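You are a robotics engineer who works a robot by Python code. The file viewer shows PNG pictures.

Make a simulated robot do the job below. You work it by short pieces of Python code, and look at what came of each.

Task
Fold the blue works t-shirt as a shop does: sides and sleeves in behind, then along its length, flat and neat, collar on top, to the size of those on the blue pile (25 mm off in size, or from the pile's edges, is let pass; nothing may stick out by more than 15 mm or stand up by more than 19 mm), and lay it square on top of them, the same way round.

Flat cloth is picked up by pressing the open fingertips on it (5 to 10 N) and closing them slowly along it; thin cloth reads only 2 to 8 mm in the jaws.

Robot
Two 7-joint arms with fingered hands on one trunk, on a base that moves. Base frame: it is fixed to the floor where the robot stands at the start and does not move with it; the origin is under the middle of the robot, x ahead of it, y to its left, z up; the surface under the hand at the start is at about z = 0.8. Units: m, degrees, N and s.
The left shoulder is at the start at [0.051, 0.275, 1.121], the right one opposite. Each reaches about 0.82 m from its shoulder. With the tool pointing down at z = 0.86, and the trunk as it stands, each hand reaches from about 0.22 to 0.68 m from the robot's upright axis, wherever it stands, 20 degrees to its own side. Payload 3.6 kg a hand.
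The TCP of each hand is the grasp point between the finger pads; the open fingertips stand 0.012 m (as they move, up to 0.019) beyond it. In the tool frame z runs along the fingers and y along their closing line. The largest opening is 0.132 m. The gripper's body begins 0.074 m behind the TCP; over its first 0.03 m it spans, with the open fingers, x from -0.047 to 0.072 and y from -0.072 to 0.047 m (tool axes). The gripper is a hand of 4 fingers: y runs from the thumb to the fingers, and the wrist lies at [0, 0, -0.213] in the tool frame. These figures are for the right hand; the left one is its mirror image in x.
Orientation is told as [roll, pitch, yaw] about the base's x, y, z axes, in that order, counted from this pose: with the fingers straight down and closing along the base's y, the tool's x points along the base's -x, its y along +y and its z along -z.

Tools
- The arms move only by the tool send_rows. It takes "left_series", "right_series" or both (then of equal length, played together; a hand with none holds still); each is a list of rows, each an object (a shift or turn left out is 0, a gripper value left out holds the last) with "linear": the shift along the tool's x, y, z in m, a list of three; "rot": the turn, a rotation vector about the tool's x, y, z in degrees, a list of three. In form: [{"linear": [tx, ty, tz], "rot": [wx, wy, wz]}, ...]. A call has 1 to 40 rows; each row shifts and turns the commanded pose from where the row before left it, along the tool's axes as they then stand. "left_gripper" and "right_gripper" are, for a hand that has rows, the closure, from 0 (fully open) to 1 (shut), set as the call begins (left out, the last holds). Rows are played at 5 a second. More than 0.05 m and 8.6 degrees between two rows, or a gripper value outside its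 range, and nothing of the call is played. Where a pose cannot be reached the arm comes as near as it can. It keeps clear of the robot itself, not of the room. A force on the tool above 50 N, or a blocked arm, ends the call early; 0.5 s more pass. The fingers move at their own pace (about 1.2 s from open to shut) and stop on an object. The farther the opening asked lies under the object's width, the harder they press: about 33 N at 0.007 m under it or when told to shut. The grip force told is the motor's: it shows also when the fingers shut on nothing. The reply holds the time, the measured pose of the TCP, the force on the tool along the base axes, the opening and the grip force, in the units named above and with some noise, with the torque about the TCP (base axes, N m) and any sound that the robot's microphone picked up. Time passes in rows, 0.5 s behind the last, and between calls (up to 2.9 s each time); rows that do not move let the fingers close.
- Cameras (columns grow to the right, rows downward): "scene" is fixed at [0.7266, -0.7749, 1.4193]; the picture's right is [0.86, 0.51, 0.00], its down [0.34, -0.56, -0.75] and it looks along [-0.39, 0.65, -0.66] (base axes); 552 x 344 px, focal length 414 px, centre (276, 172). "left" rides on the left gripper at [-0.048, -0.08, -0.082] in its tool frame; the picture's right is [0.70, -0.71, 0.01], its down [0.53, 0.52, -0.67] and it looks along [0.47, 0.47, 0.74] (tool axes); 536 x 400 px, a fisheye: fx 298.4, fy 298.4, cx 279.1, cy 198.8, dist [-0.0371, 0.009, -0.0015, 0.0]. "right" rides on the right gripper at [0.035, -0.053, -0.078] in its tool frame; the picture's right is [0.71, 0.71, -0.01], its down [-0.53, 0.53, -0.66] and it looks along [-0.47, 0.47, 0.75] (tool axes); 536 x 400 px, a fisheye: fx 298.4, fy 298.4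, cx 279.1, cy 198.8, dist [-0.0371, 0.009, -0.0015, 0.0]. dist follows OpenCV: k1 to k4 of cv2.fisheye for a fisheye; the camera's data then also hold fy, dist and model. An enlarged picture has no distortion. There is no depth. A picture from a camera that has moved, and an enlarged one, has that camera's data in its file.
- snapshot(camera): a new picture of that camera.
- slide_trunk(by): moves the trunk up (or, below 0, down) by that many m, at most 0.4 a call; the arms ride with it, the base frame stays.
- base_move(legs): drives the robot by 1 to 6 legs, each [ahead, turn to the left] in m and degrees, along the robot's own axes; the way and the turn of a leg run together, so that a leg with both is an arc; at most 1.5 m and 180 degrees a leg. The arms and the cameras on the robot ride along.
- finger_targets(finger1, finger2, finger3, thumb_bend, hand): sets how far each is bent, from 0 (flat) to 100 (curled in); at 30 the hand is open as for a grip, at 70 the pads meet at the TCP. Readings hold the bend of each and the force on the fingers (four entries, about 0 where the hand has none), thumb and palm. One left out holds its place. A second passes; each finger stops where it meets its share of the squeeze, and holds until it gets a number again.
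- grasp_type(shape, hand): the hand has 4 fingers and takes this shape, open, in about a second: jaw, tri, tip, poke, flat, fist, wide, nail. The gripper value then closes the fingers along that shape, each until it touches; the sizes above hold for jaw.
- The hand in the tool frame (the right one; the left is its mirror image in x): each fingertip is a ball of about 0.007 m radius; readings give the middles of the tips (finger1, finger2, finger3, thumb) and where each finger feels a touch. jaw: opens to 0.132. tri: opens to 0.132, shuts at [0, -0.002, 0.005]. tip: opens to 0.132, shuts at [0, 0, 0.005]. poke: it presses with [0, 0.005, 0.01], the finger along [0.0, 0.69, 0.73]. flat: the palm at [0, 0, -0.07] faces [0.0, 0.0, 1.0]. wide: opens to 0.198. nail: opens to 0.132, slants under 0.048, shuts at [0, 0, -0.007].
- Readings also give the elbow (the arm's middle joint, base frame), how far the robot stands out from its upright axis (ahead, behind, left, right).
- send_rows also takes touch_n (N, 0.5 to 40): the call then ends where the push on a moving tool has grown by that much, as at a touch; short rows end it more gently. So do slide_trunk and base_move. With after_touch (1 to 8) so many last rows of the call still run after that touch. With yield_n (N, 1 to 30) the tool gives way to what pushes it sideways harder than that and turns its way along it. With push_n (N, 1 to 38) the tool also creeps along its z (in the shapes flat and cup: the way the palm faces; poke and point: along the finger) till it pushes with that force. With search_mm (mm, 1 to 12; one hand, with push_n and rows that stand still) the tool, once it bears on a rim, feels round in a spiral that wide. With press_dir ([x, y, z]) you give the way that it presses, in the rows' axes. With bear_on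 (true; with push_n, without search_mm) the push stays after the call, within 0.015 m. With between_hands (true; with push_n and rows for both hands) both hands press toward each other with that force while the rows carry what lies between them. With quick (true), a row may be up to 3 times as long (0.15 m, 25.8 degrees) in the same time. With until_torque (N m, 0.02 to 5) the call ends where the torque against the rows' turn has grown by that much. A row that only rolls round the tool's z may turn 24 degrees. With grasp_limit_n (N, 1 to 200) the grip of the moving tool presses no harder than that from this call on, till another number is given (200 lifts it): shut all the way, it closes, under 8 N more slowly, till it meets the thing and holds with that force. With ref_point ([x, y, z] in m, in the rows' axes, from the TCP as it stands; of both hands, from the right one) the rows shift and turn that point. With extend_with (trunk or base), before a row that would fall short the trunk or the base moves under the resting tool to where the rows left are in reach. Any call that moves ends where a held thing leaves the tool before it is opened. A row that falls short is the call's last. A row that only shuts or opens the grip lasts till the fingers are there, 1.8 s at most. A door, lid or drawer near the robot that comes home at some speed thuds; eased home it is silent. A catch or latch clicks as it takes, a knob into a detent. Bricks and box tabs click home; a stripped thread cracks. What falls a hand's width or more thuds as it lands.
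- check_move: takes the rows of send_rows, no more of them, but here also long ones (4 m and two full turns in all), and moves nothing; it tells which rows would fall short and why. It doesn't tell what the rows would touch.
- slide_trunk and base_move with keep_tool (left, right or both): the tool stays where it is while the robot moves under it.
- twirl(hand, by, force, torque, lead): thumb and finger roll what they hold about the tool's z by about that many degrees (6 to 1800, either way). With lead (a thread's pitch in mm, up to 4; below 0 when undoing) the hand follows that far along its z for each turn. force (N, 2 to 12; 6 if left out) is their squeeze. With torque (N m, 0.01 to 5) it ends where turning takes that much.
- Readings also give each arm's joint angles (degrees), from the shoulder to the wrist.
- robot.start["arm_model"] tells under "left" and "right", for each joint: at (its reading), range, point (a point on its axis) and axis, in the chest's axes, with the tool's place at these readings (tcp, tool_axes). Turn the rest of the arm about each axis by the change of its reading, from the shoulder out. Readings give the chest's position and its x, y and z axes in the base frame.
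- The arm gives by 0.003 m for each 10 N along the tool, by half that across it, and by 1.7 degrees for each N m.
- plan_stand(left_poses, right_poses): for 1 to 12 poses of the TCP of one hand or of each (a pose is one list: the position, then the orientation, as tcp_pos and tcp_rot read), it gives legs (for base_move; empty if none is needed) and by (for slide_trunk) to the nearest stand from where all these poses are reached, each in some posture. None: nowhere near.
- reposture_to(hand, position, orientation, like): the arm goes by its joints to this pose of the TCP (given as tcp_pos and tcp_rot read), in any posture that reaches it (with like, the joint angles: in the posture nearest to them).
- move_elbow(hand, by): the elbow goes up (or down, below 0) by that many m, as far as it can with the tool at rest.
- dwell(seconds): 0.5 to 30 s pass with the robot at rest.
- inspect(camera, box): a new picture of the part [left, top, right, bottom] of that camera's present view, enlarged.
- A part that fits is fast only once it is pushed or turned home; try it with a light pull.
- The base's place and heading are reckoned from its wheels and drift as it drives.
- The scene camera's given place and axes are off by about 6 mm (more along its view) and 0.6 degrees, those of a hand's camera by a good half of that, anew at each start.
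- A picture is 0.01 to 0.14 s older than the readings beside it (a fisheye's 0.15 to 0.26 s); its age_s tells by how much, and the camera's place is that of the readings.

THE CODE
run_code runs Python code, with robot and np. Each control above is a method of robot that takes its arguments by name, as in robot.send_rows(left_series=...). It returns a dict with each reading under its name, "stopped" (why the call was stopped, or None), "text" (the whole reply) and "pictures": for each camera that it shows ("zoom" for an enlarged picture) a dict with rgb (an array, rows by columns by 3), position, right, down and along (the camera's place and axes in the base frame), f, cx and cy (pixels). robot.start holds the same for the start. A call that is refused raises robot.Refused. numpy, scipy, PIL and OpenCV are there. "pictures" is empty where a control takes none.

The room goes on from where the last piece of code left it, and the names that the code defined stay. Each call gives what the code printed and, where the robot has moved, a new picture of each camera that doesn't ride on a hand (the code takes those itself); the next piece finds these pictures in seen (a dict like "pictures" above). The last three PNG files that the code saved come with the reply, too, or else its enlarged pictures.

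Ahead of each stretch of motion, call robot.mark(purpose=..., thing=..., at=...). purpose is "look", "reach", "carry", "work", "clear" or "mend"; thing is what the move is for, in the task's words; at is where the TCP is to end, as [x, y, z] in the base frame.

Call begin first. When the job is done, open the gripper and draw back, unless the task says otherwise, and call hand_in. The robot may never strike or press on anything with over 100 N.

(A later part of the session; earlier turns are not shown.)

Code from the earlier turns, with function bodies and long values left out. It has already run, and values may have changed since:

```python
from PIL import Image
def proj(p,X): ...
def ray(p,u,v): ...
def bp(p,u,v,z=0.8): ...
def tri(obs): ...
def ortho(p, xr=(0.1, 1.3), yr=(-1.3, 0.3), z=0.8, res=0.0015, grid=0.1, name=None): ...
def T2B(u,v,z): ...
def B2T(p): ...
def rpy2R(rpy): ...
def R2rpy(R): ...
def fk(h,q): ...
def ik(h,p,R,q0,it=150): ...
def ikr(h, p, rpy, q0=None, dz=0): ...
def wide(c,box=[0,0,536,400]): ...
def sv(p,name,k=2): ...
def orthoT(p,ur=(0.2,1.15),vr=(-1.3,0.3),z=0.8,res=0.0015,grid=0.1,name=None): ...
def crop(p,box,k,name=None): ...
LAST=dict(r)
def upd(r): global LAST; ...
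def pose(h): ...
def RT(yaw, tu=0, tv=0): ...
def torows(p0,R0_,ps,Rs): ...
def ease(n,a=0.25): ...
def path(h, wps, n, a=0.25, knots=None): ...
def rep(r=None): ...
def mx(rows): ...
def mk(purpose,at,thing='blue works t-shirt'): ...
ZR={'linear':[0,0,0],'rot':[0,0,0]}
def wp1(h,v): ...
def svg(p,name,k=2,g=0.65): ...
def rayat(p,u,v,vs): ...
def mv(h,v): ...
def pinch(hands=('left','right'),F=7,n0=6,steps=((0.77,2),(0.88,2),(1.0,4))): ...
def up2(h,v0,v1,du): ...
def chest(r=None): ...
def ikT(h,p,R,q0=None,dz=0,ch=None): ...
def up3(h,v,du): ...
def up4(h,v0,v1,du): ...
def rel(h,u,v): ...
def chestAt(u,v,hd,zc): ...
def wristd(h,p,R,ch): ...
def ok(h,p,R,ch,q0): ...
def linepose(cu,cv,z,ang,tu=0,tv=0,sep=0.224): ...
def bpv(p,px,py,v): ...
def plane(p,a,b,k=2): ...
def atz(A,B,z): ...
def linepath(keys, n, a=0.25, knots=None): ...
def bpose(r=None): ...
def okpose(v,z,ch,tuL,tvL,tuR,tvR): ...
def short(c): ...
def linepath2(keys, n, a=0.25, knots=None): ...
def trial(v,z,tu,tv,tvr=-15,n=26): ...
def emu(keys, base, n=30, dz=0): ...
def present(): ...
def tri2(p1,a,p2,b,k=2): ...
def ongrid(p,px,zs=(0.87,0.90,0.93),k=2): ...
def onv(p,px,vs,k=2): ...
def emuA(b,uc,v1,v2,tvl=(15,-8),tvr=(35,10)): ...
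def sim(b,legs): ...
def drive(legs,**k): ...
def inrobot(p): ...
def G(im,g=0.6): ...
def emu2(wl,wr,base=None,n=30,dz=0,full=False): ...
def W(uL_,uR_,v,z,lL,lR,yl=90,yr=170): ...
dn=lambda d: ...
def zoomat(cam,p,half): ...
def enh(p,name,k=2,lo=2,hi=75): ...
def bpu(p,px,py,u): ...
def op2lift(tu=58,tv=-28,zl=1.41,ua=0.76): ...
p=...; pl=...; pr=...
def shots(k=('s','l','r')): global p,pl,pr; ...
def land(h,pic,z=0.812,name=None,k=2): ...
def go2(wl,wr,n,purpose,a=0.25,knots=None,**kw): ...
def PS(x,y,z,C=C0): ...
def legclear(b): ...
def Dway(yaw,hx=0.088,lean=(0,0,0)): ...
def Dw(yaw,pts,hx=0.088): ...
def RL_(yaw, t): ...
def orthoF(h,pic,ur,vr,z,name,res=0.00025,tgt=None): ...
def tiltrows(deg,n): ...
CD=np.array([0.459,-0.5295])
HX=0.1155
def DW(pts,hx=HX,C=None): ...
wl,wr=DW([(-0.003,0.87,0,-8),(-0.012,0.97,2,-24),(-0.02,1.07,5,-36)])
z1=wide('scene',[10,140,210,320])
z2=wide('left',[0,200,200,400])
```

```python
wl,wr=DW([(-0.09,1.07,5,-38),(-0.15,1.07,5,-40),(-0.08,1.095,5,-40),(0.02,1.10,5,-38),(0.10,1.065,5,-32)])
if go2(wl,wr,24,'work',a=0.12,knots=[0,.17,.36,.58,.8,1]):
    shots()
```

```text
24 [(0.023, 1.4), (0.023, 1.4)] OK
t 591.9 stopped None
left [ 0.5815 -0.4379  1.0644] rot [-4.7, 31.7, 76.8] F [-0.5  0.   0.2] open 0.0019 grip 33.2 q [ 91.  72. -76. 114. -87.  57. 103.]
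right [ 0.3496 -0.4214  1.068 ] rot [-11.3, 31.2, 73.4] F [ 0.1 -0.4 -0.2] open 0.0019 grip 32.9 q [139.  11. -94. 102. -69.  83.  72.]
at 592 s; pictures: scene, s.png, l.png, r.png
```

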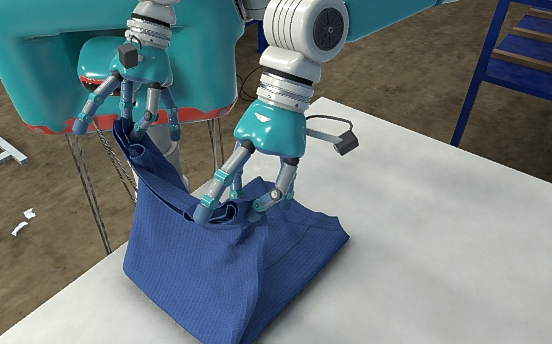

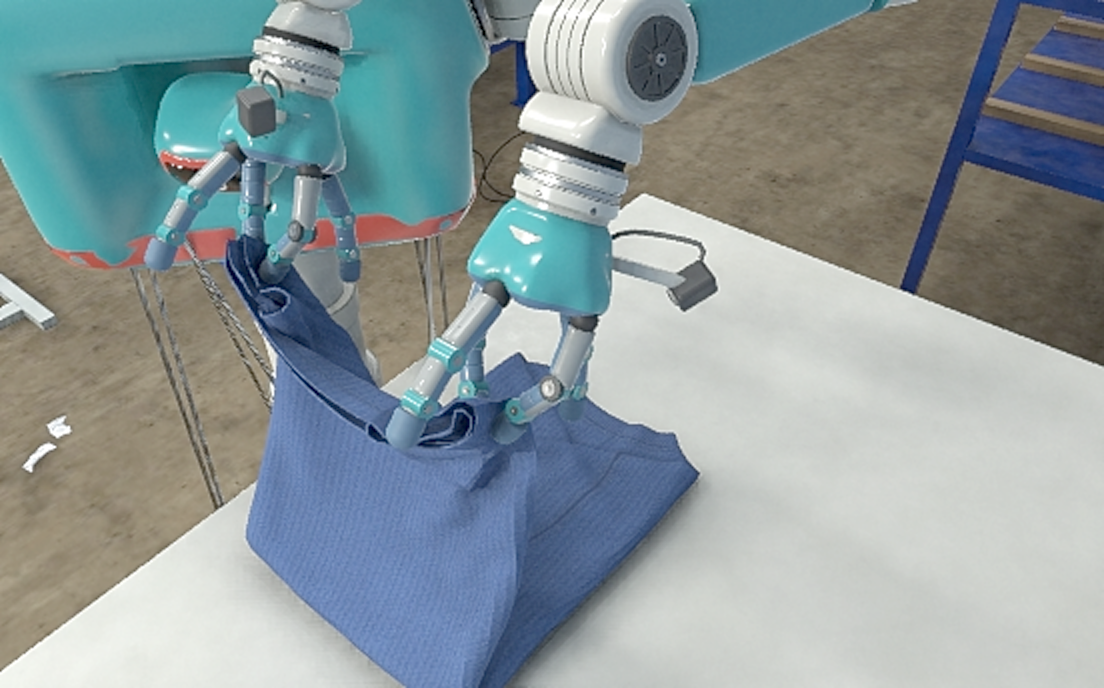

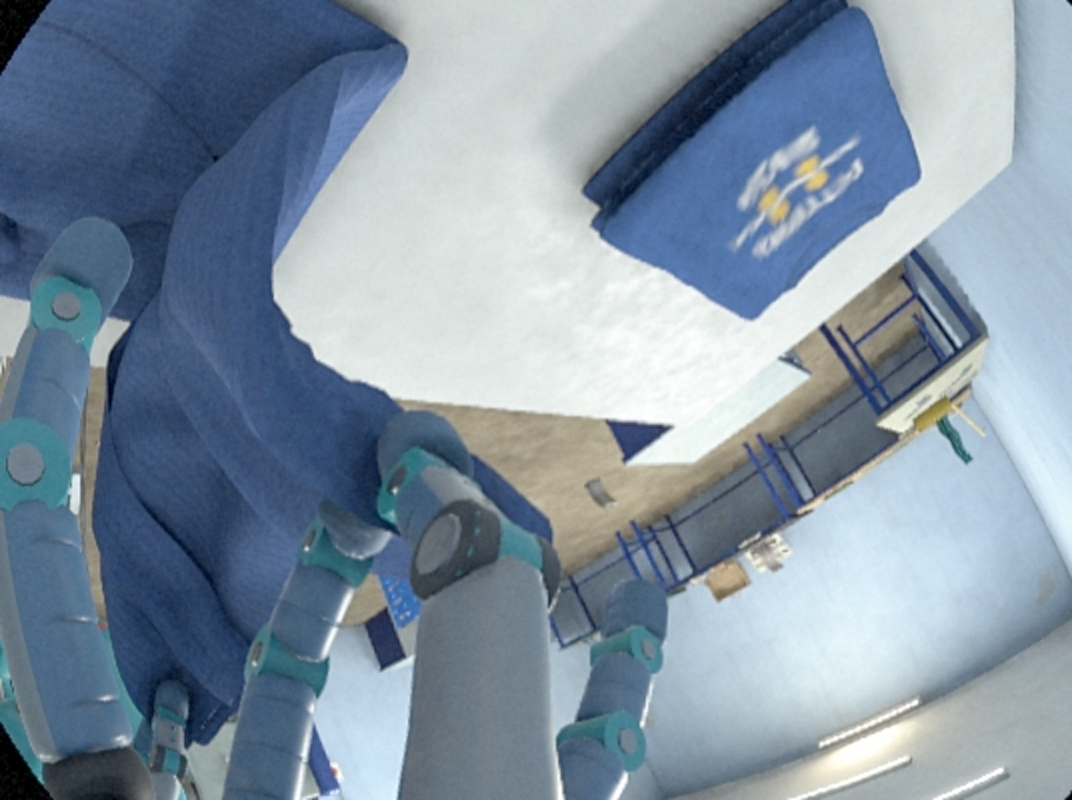

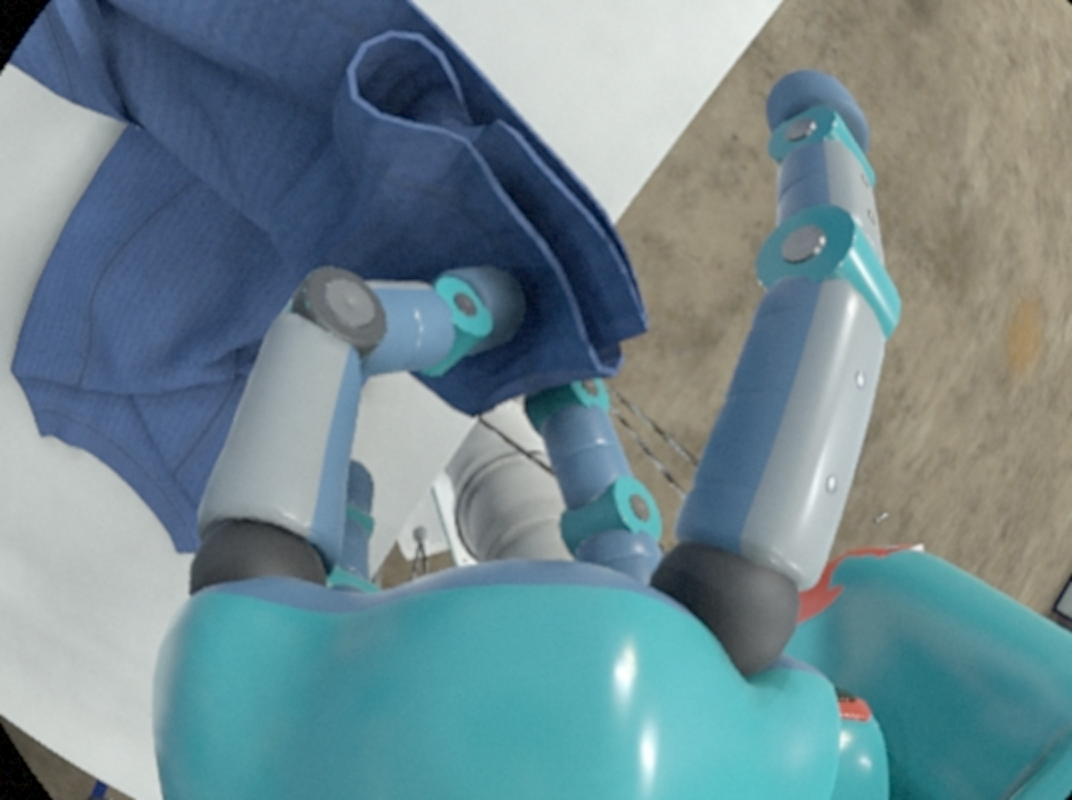

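```python
for nm,(x,y,z) in dict(nsh=(519,352,.81),c2=(675,434,.803),fsh=(700,473,.806),nfold=(247,535,.815)).items():
    print(nm,B2T(bp(p,x/2,y/2,z)).round(3))
print('far fold',B2T(bp(pl,203,26,0.81)).round(3),'R: c1',B2T(bp(pr,89,276,0.806)).round(3),'c2',B2T(bp(pr,20,217,0.806)).round(3),'fsh',B2T(bp(pr,6,186,0.81)).round(3))
for legs in ([[-0.08,36]],[[-0.10,36]],[[-0.06,32]]):
    B2=tuple(map(float,sim(bpose(),legs)[-1]));print(legs,B2,round(legclear(B2),2))
    for tl in (8,22):
        wl,wr=DW([(0.10,1.065,5,-32),(0.2,0.975,5,-26),(0.29,0.88,3,-16),(0.335,0.835,0,-8)])
        wl=[(w[0],RT(86,t,tv)) for w,t,tv in zip(wl,(tl,tl*0.7,tl*0.3,-3),(-34,-26,-16,-8))]
        print('  ',tl,emu2(wl,wr,B2,n=20,full=True)[:420])
```

```text
nsh [ 0.368 -0.161  0.81 ]
c2 [ 0.566 -0.154  0.803]
fsh [ 0.612 -0.185  0.806]
nfold [ 0.338 -0.499  0.815]
far fold [ 0.591 -0.509  0.81 ] R: c1 [ 0.425 -0.163  0.806] c2 [ 0.569 -0.177  0.806] fsh [ 0.612 -0.207  0.81 ]
[[-0.08, 36]] (0.026, -0.233, -6.8) 0.18
   8 OK
   22 OK
[[-0.1, 36]] (0.008, -0.225, -6.8) 0.18
   8 OK
   22 OK
[[-0.06, 32]] (0.043, -0.236, -10.8) 0.2
   8 right hand would fall short: row 11 (row 11: the arm would meet the robot's body; short by 0.019 m and 1.0 degrees; another posture of the arm reaches the last pose; with extend_with the robot looks for a place from which the rows are in reach)
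   22 right hand would fall short: row 11 (row 11: the arm would meet the robot's body; short by 0.019 m and 1.0 degrees; another posture of the arm reaches the last pose; with extend_with the robot looks for a place from which the rows are in reach)
at 592 s; pictures: scene
```

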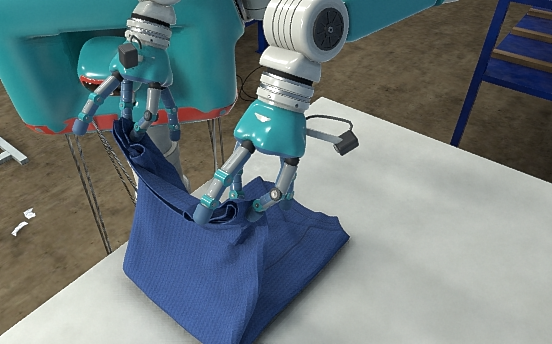

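```python
mk('work',PS(0.1155,0.10,1.065,CD))
drive([[-0.09,41]],keep_tool='both');rep()
shots(('s',))
```

```text
597.3 None (np.float64(0.0349), np.float64(-0.238), np.float64(-13.1)) 0.0019 0.0019
t 597.3 stopped None
left [ 0.5869 -0.4347  1.0644] rot [-4.3, 31.8, 77.4] F [-0.   0.3  0.1] open 0.0019 grip 33.3 q [ 98.  20. -72.  54. -73.  65.  60.]
right [ 0.356  -0.4197  1.0684] rot [-11.5, 31.0, 73.9] F [ 0.1 -0.1 -0.2] open 0.0019 grip 33.3 q [ 136.   29. -107.  112.  -65.   84.   85.]
at 599 s; pictures: scene, s.png
```

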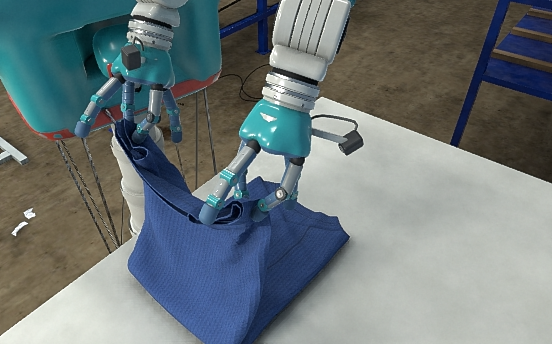

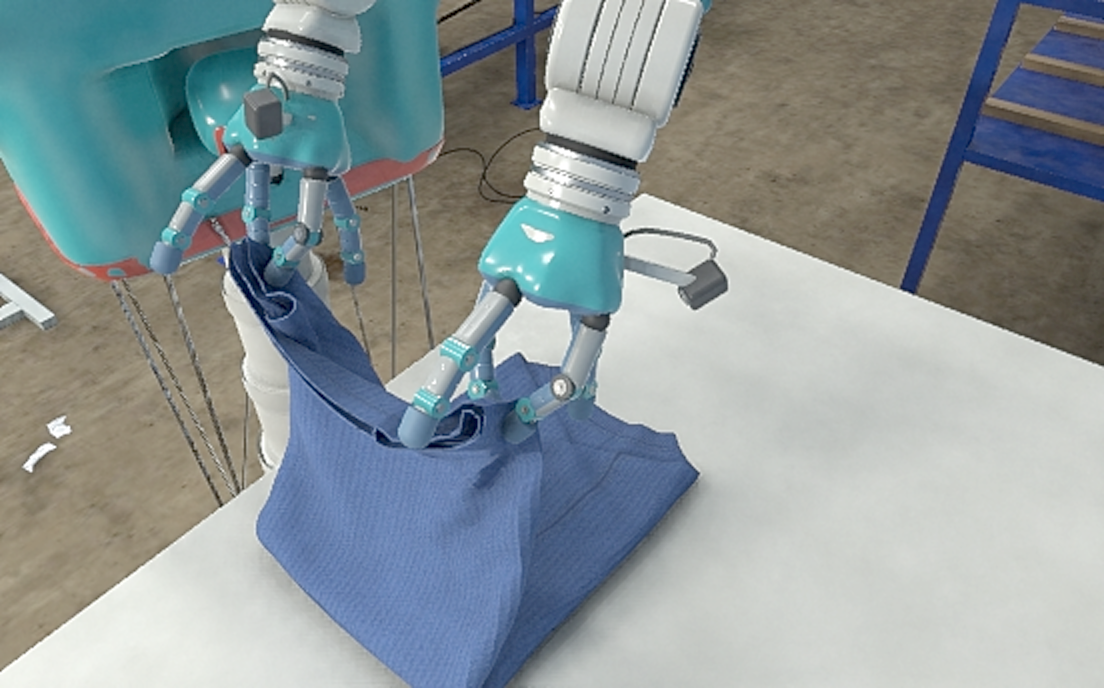

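```python
print('nfold',B2T(bp(p,129,266.5,0.815)).round(3))
CD2=CD+np.array([0.005,0])
wl,wr=DW([(0.17,1.0,3,-28),(0.25,0.925,1,-20),(0.30,0.87,0,-13),(0.325,0.842,0,-8)],C=CD2)
L=path('left',wl,16);Rr=path('right',wr,16)
print(short(robot.check_move(left_series=L,right_series=Rr)))
wr2=[(w[0],RT(86,t,tv)) for w,t,tv in zip(wr,(0,-4,-6,-6),(-24,-14,-6,-2))]
Rr=path('right',wr2,16);print(short(robot.check_move(left_series=L,right_series=Rr)))
```

```text
nfold [ 0.344 -0.491  0.815]
OK
OK
at 599 s; pictures: scene
```

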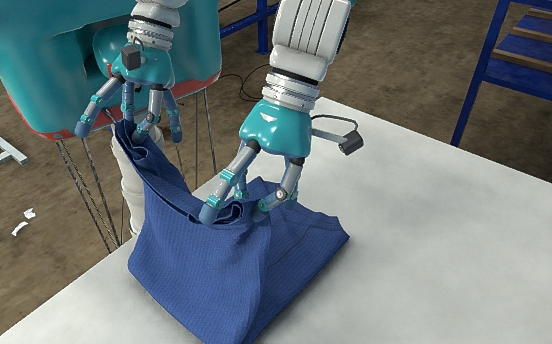

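```python
wl,wr=DW([(0.175,1.005,3,-28),(0.255,0.93,1,-20),(0.297,0.878,0,-14)],C=CD2)
if go2(wl,wr,14,'work',knots=[0,.36,.76,1]):
    shots()
```

```text
14 [(0.026, 2.4), (0.026, 2.4)] OK
t 603.2 stopped None
left [ 0.5991 -0.2419  0.8782] rot [2.1, 14.3, 79.5] F [-0.3 -0.3 -0.3] open 0.0019 grip 33.4 q [ 81.  38. -83.  71. -79.  66.  56.]
right [ 0.3682 -0.2257  0.8815] rot [-4.0, 14.0, 78.1] F [ 0.  -0.3 -0.1] open 0.0023 grip 32.6 q [ 97.  -2. -88.  82. -92.  88.  93.]
at 603 s; pictures: scene, s.png, l.png, r.png
```

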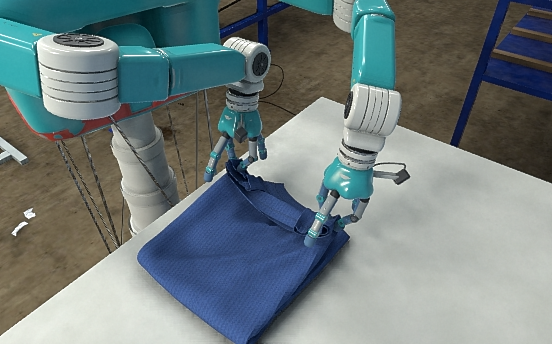

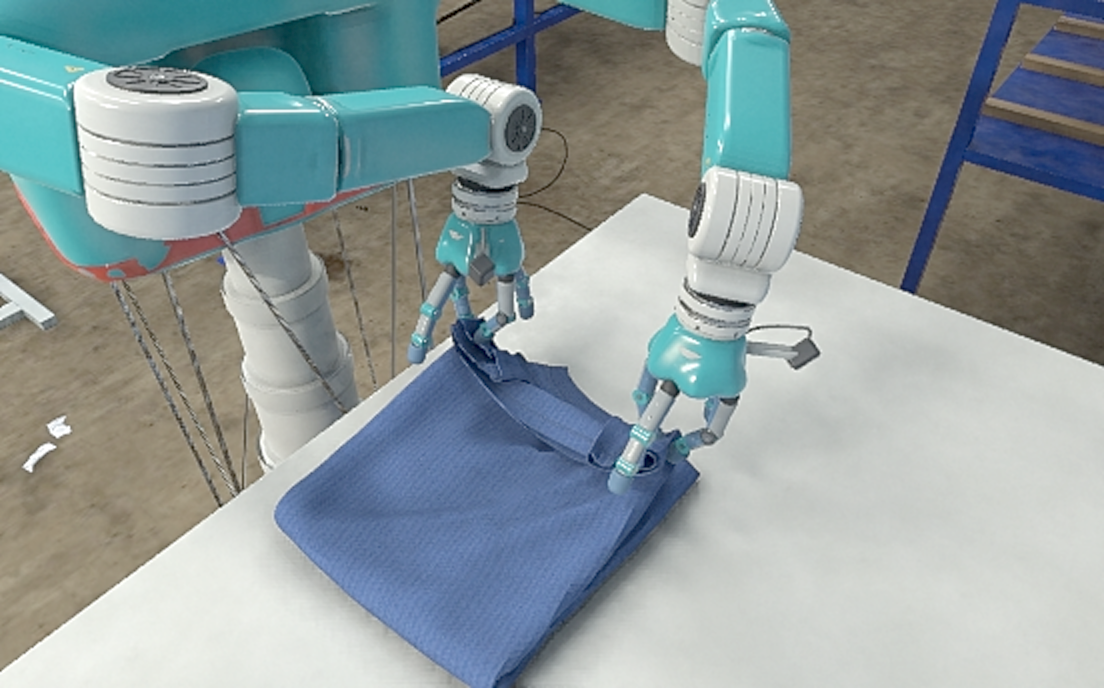

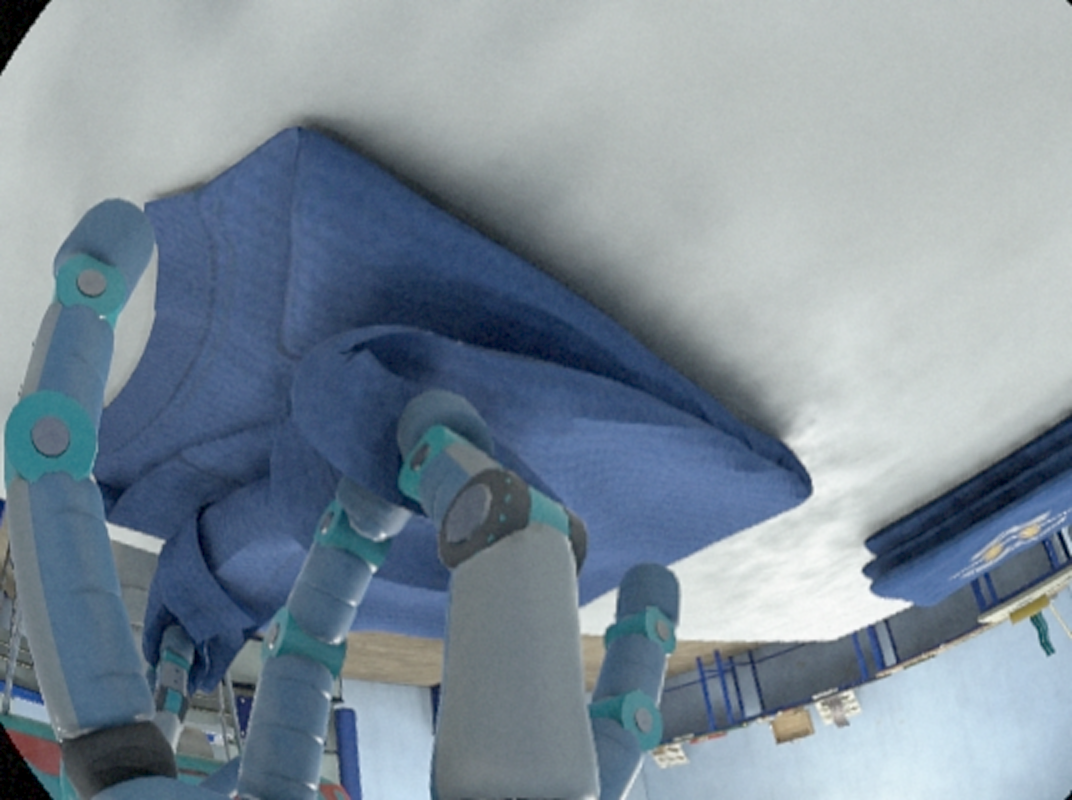

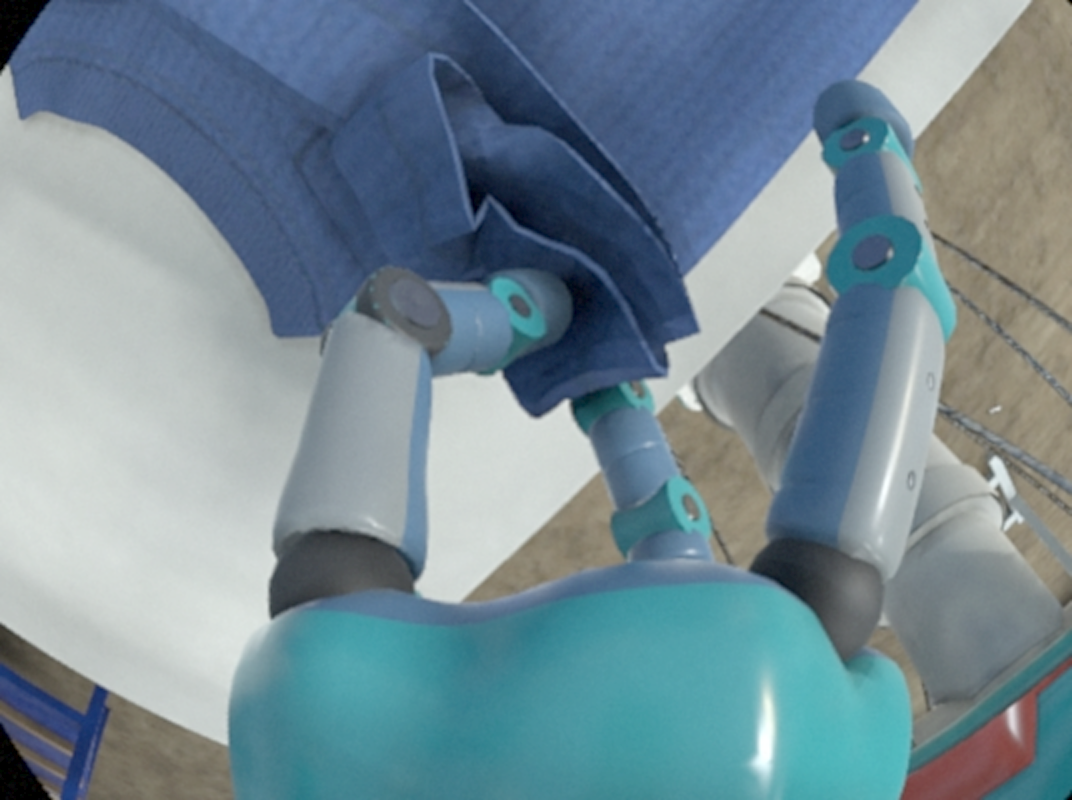

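```python
print('near fold',B2T(bp(p,138,257.5,0.818)).round(3),'far fold',B2T(bp(pl,406,245,0.815)).round(3),tri2(p,(497,686),pl,(812,490)))
print('fsh',tri2(p,(700,473),pl,(298,128)),'c2',tri2(p,(678,432),pl,(145,205)),tri2(pr,(20,118),pl,(145,205)),'c1',tri2(p,(566,367),pr,(274,335)))
z1=wide('scene',[210,140,360,260]);svg(z1,'a.png',k=2,g=0.55)
a=orthoT(p,ur=(0.28,0.68),vr=(-0.6,-0.1),z=0.818,res=0.0005,grid=0.05);Image.fromarray(G(a)).save('o.png')
for dy in (90,140,170):
    wl=[((0.60,-0.24,0.885),RT(86-dy/2)),((0.60,-0.235,0.875),RT(86-dy))]
    wr=[((0.37,-0.225,0.889),RT(86+dy/2)),((0.37,-0.22,0.879),RT(86+dy))]
    L=path('left',wl,24,knots=[0,.5,1]);Rr=path('right',wr,24,knots=[0,.5,1]);print(dy,mx(L),short(robot.check_move(left_series=L,right_series=Rr)))
```

```text
near fold [ 0.343 -0.47   0.818] far fold [ 0.587 -0.513  0.815] (array([ 0.603, -0.471,  0.83 ]), np.float64(0.006))
fsh (array([ 0.615, -0.189,  0.811]), np.float64(0.002)) c2 (array([ 0.571, -0.158,  0.811]), np.float64(0.003)) (array([ 0.569, -0.161,  0.804]), np.float64(0.007)) c1 (array([ 0.425, -0.154,  0.813]), np.float64(0.005))
90 (np.float64(0.002), np.float64(5.3)) OK
140 (np.float64(0.002), np.float64(8.0)) OK
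170 (np.float64(0.002), np.float64(9.6)) OK
at 603 s; pictures: scene, a.png, o.png
```

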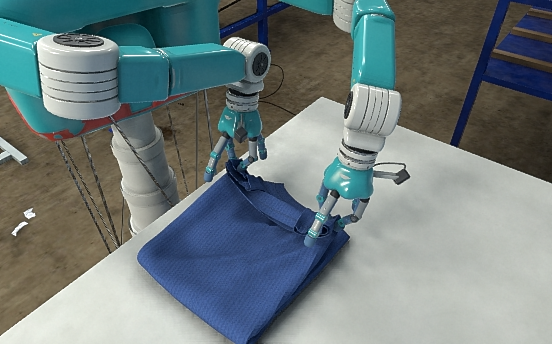

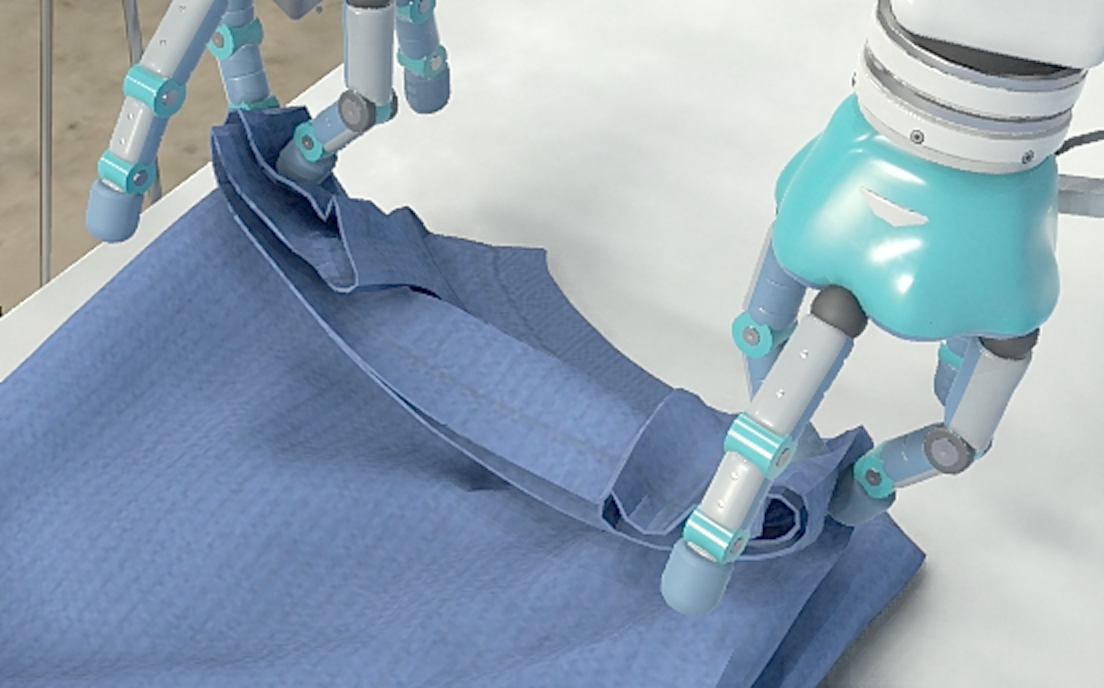

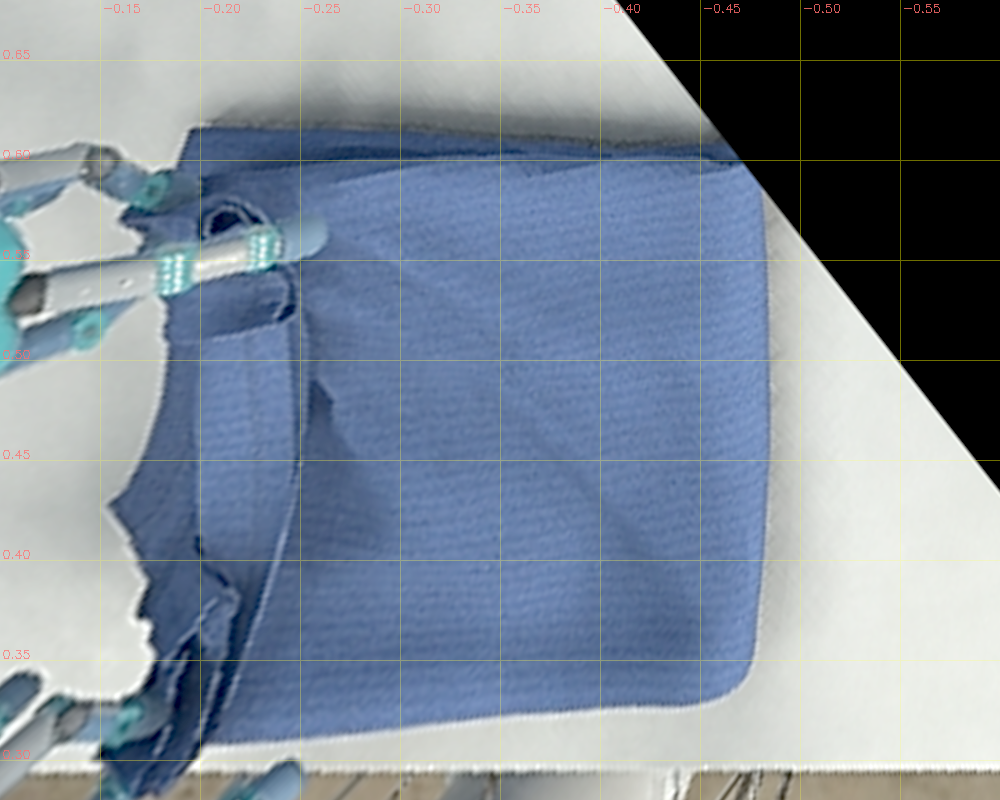

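```python
def DY(pts,C=None,hx=HX):
    C=CD2 if C is None else C
    return ([(PS(hx,y,z,C),RT(86-dy,tl,tv)) for y,z,dy,tv,tl,tr in pts],[(PS(-hx,y,z+0.004,C),RT(86+dy,tr,tv)) for y,z,dy,tv,tl,tr in pts])
wl,wr=DY([(0.24,0.965,25,-20,4,3),(0.13,1.06,55,-32,12,6),(0.02,1.115,80,-40,19,10),(-0.01,1.095,90,-40,20,10)])
if go2(wl,wr,20,'mend',a=0.18,knots=[0,.26,.58,.88,1]):
    shots()
```

```text
20 [(0.029, 6.9), (0.029, 6.0)] OK
t 608.2 stopped None
left [ 0.5789 -0.5471  1.0952] rot [-38.6, -23.2, -10.2] F [-1.4 -1.   0.3] open 0.0015 grip 33.1 q [103.   6. -71.  43. -89.  51. -29.]
right [ 0.3488 -0.5311  1.0986] rot [39.9, 13.0, 169.8] F [ 1.6 -0.3 -0.1] open 0.0023 grip 33.6 q [ 128.   47. -104.  124.  -78.   99.   -5.]
at 608 s; pictures: scene, s.png, l.png, r.png
```

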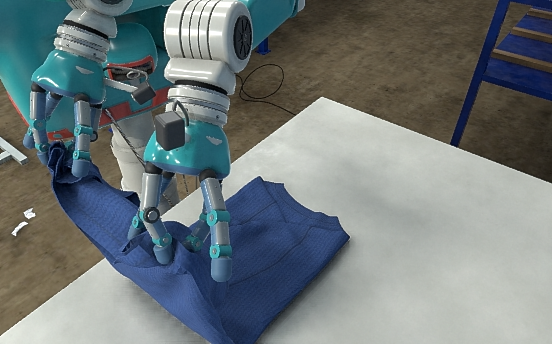

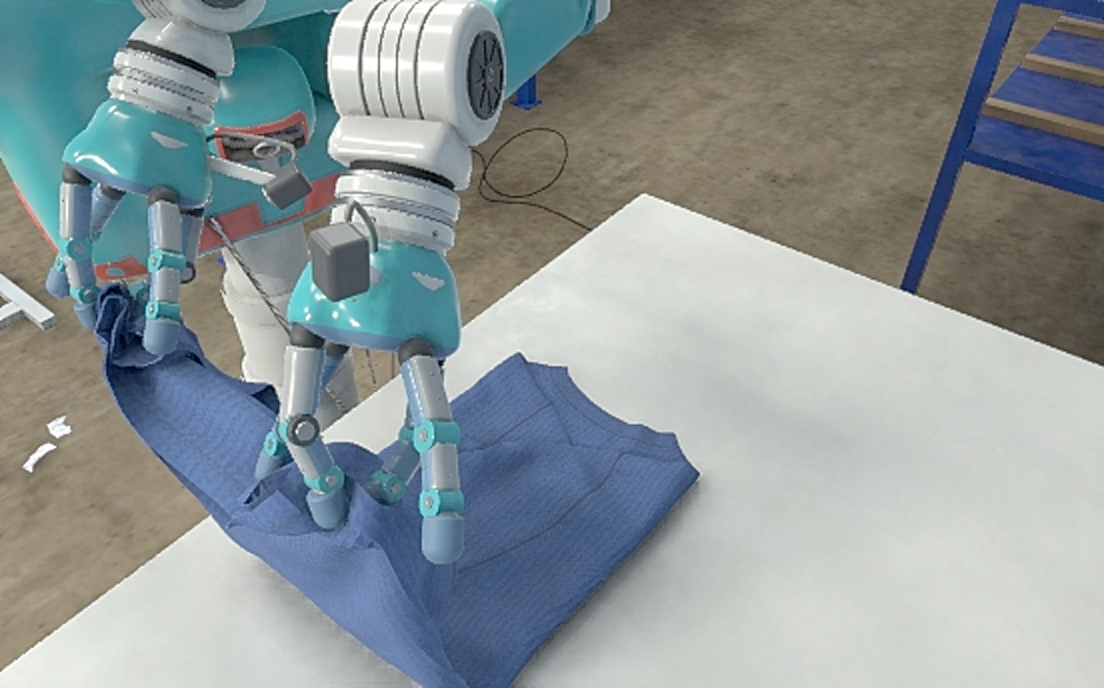

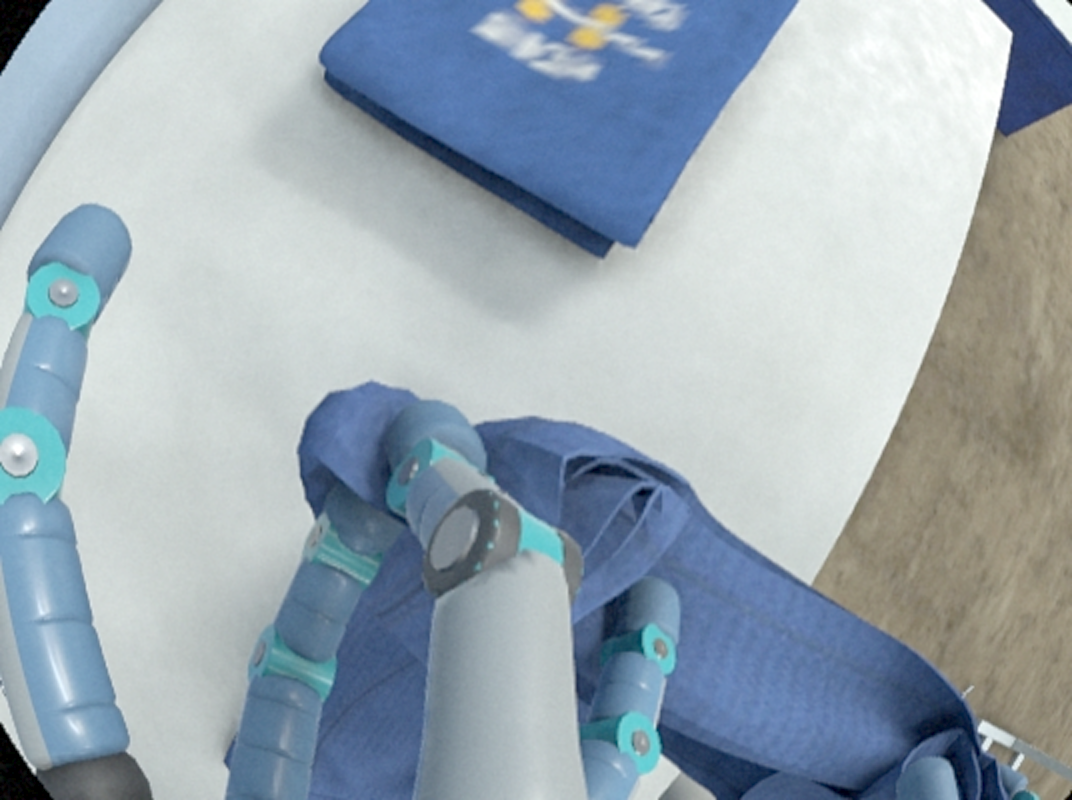

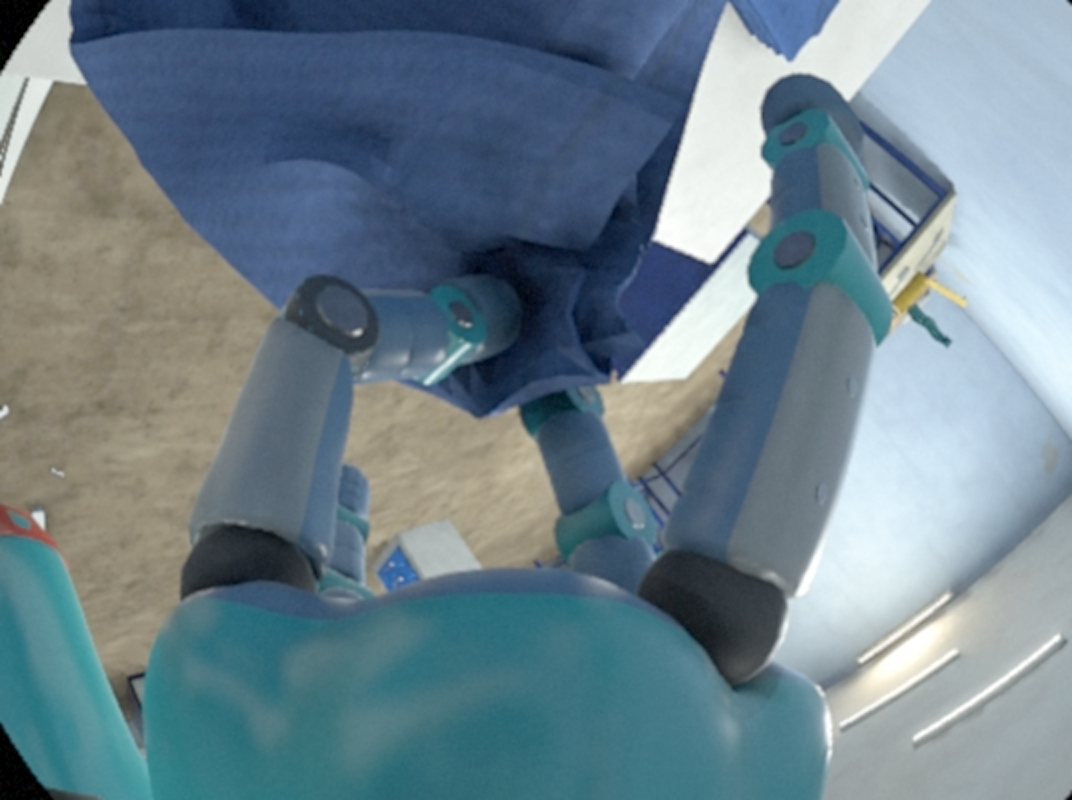

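```python
z1=wide('scene',[20,120,260,344]);svg(z1,'a.png',k=3,g=0.5)
z2=wide('left',[140,170,536,400]);svg(z2,'b.png',k=2,g=0.5)
z3=wide('right',[20,0,400,220]);svg(z3,'c.png',k=2,g=0.45)
```

```text
at 608 s; pictures: a.png, b.png, c.png
```

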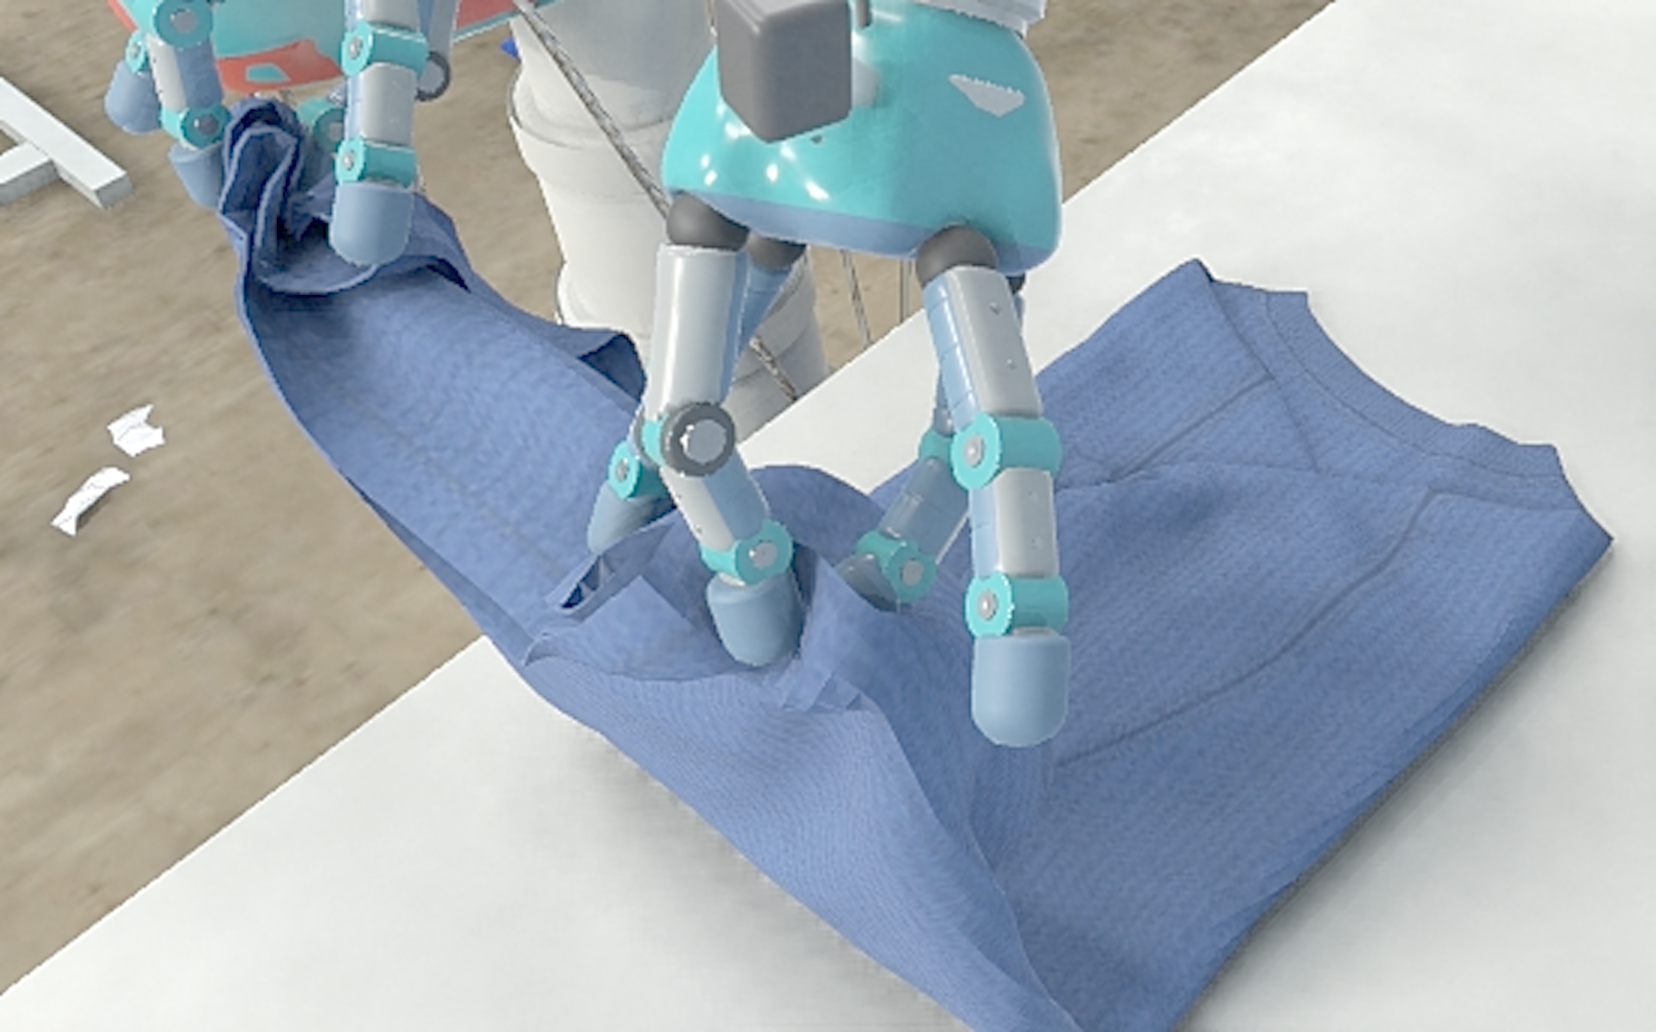

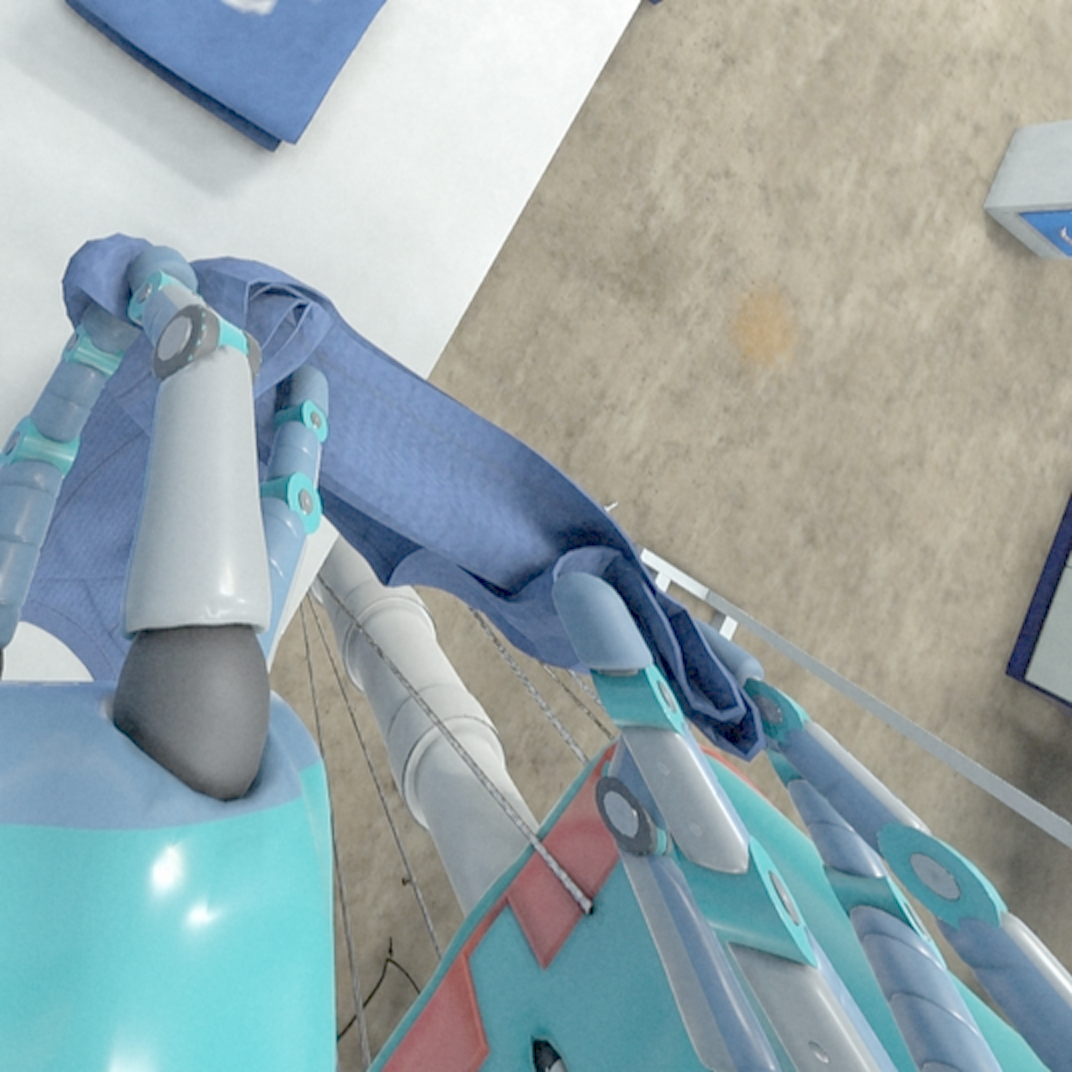

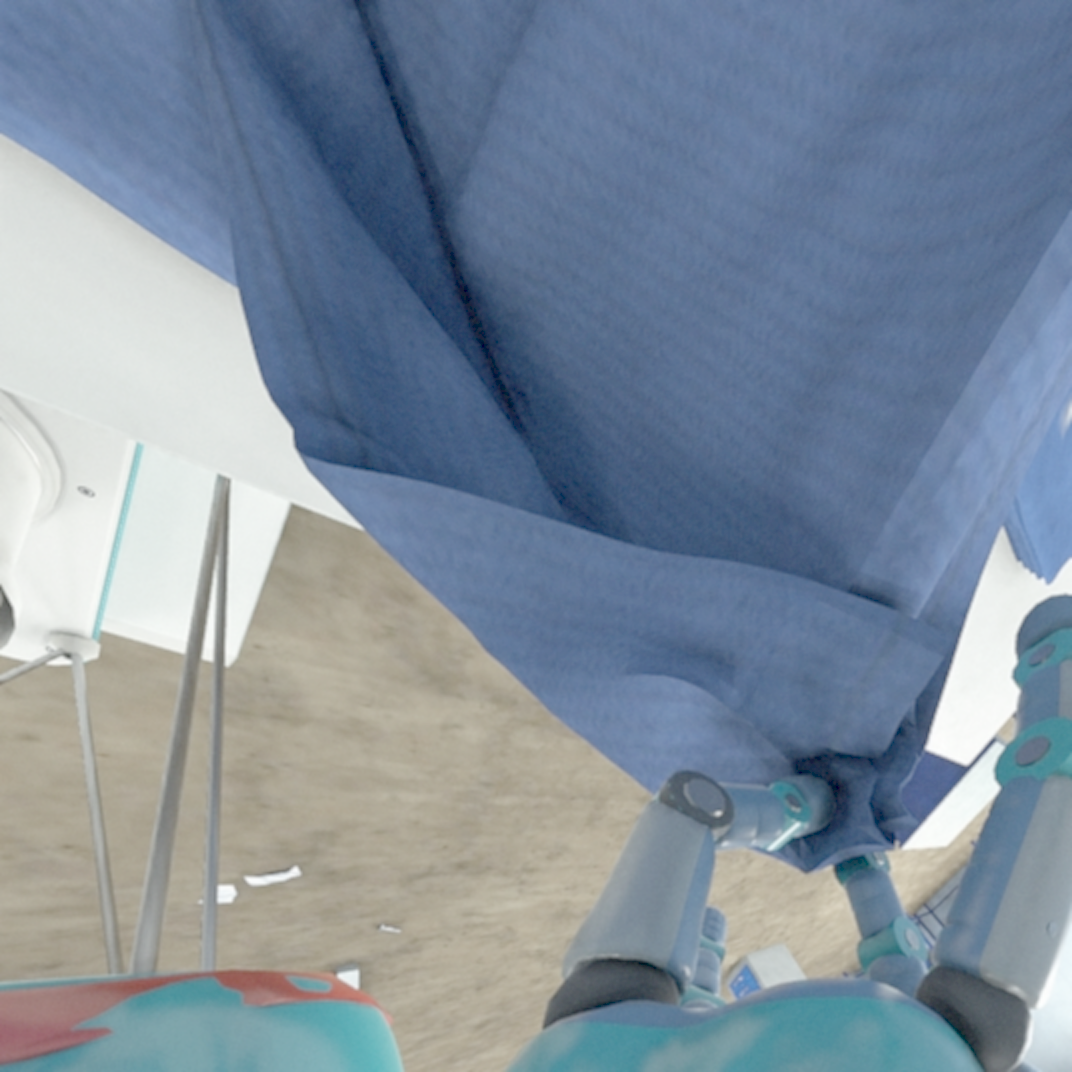

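```python
wl,wr=DY([(0.0,1.07,98,-38,18,9),(0.06,1.045,112,-33,14,7),(0.13,1.0,130,-26,9,4)])
if go2(wl,wr,11,'work',knots=[0,.2,.58,1]):
    shots()
    print('near fold?')
```

```text
11 [(0.024, 5.1), (0.024, 6.0)] OK
t 611.2 stopped None
left [ 0.5858 -0.4089  0.9988] rot [-13.1, -24.1, -49.9] F [-5.9 -2.2  0.4] open 0.0015 grip 33.1 q [ 93.  24. -75.  66. -87.  62. -62.]
right [ 0.3583 -0.3903  1.0059] rot [23.8, -11.0, -154.7] F [ 5.8  0.8 -0.6] open 0.0019 grip 33.0 q [116.  26. -95. 110. -76.  90. -38.]
near fold?
at 612 s; pictures: scene, s.png, l.png, r.png
```

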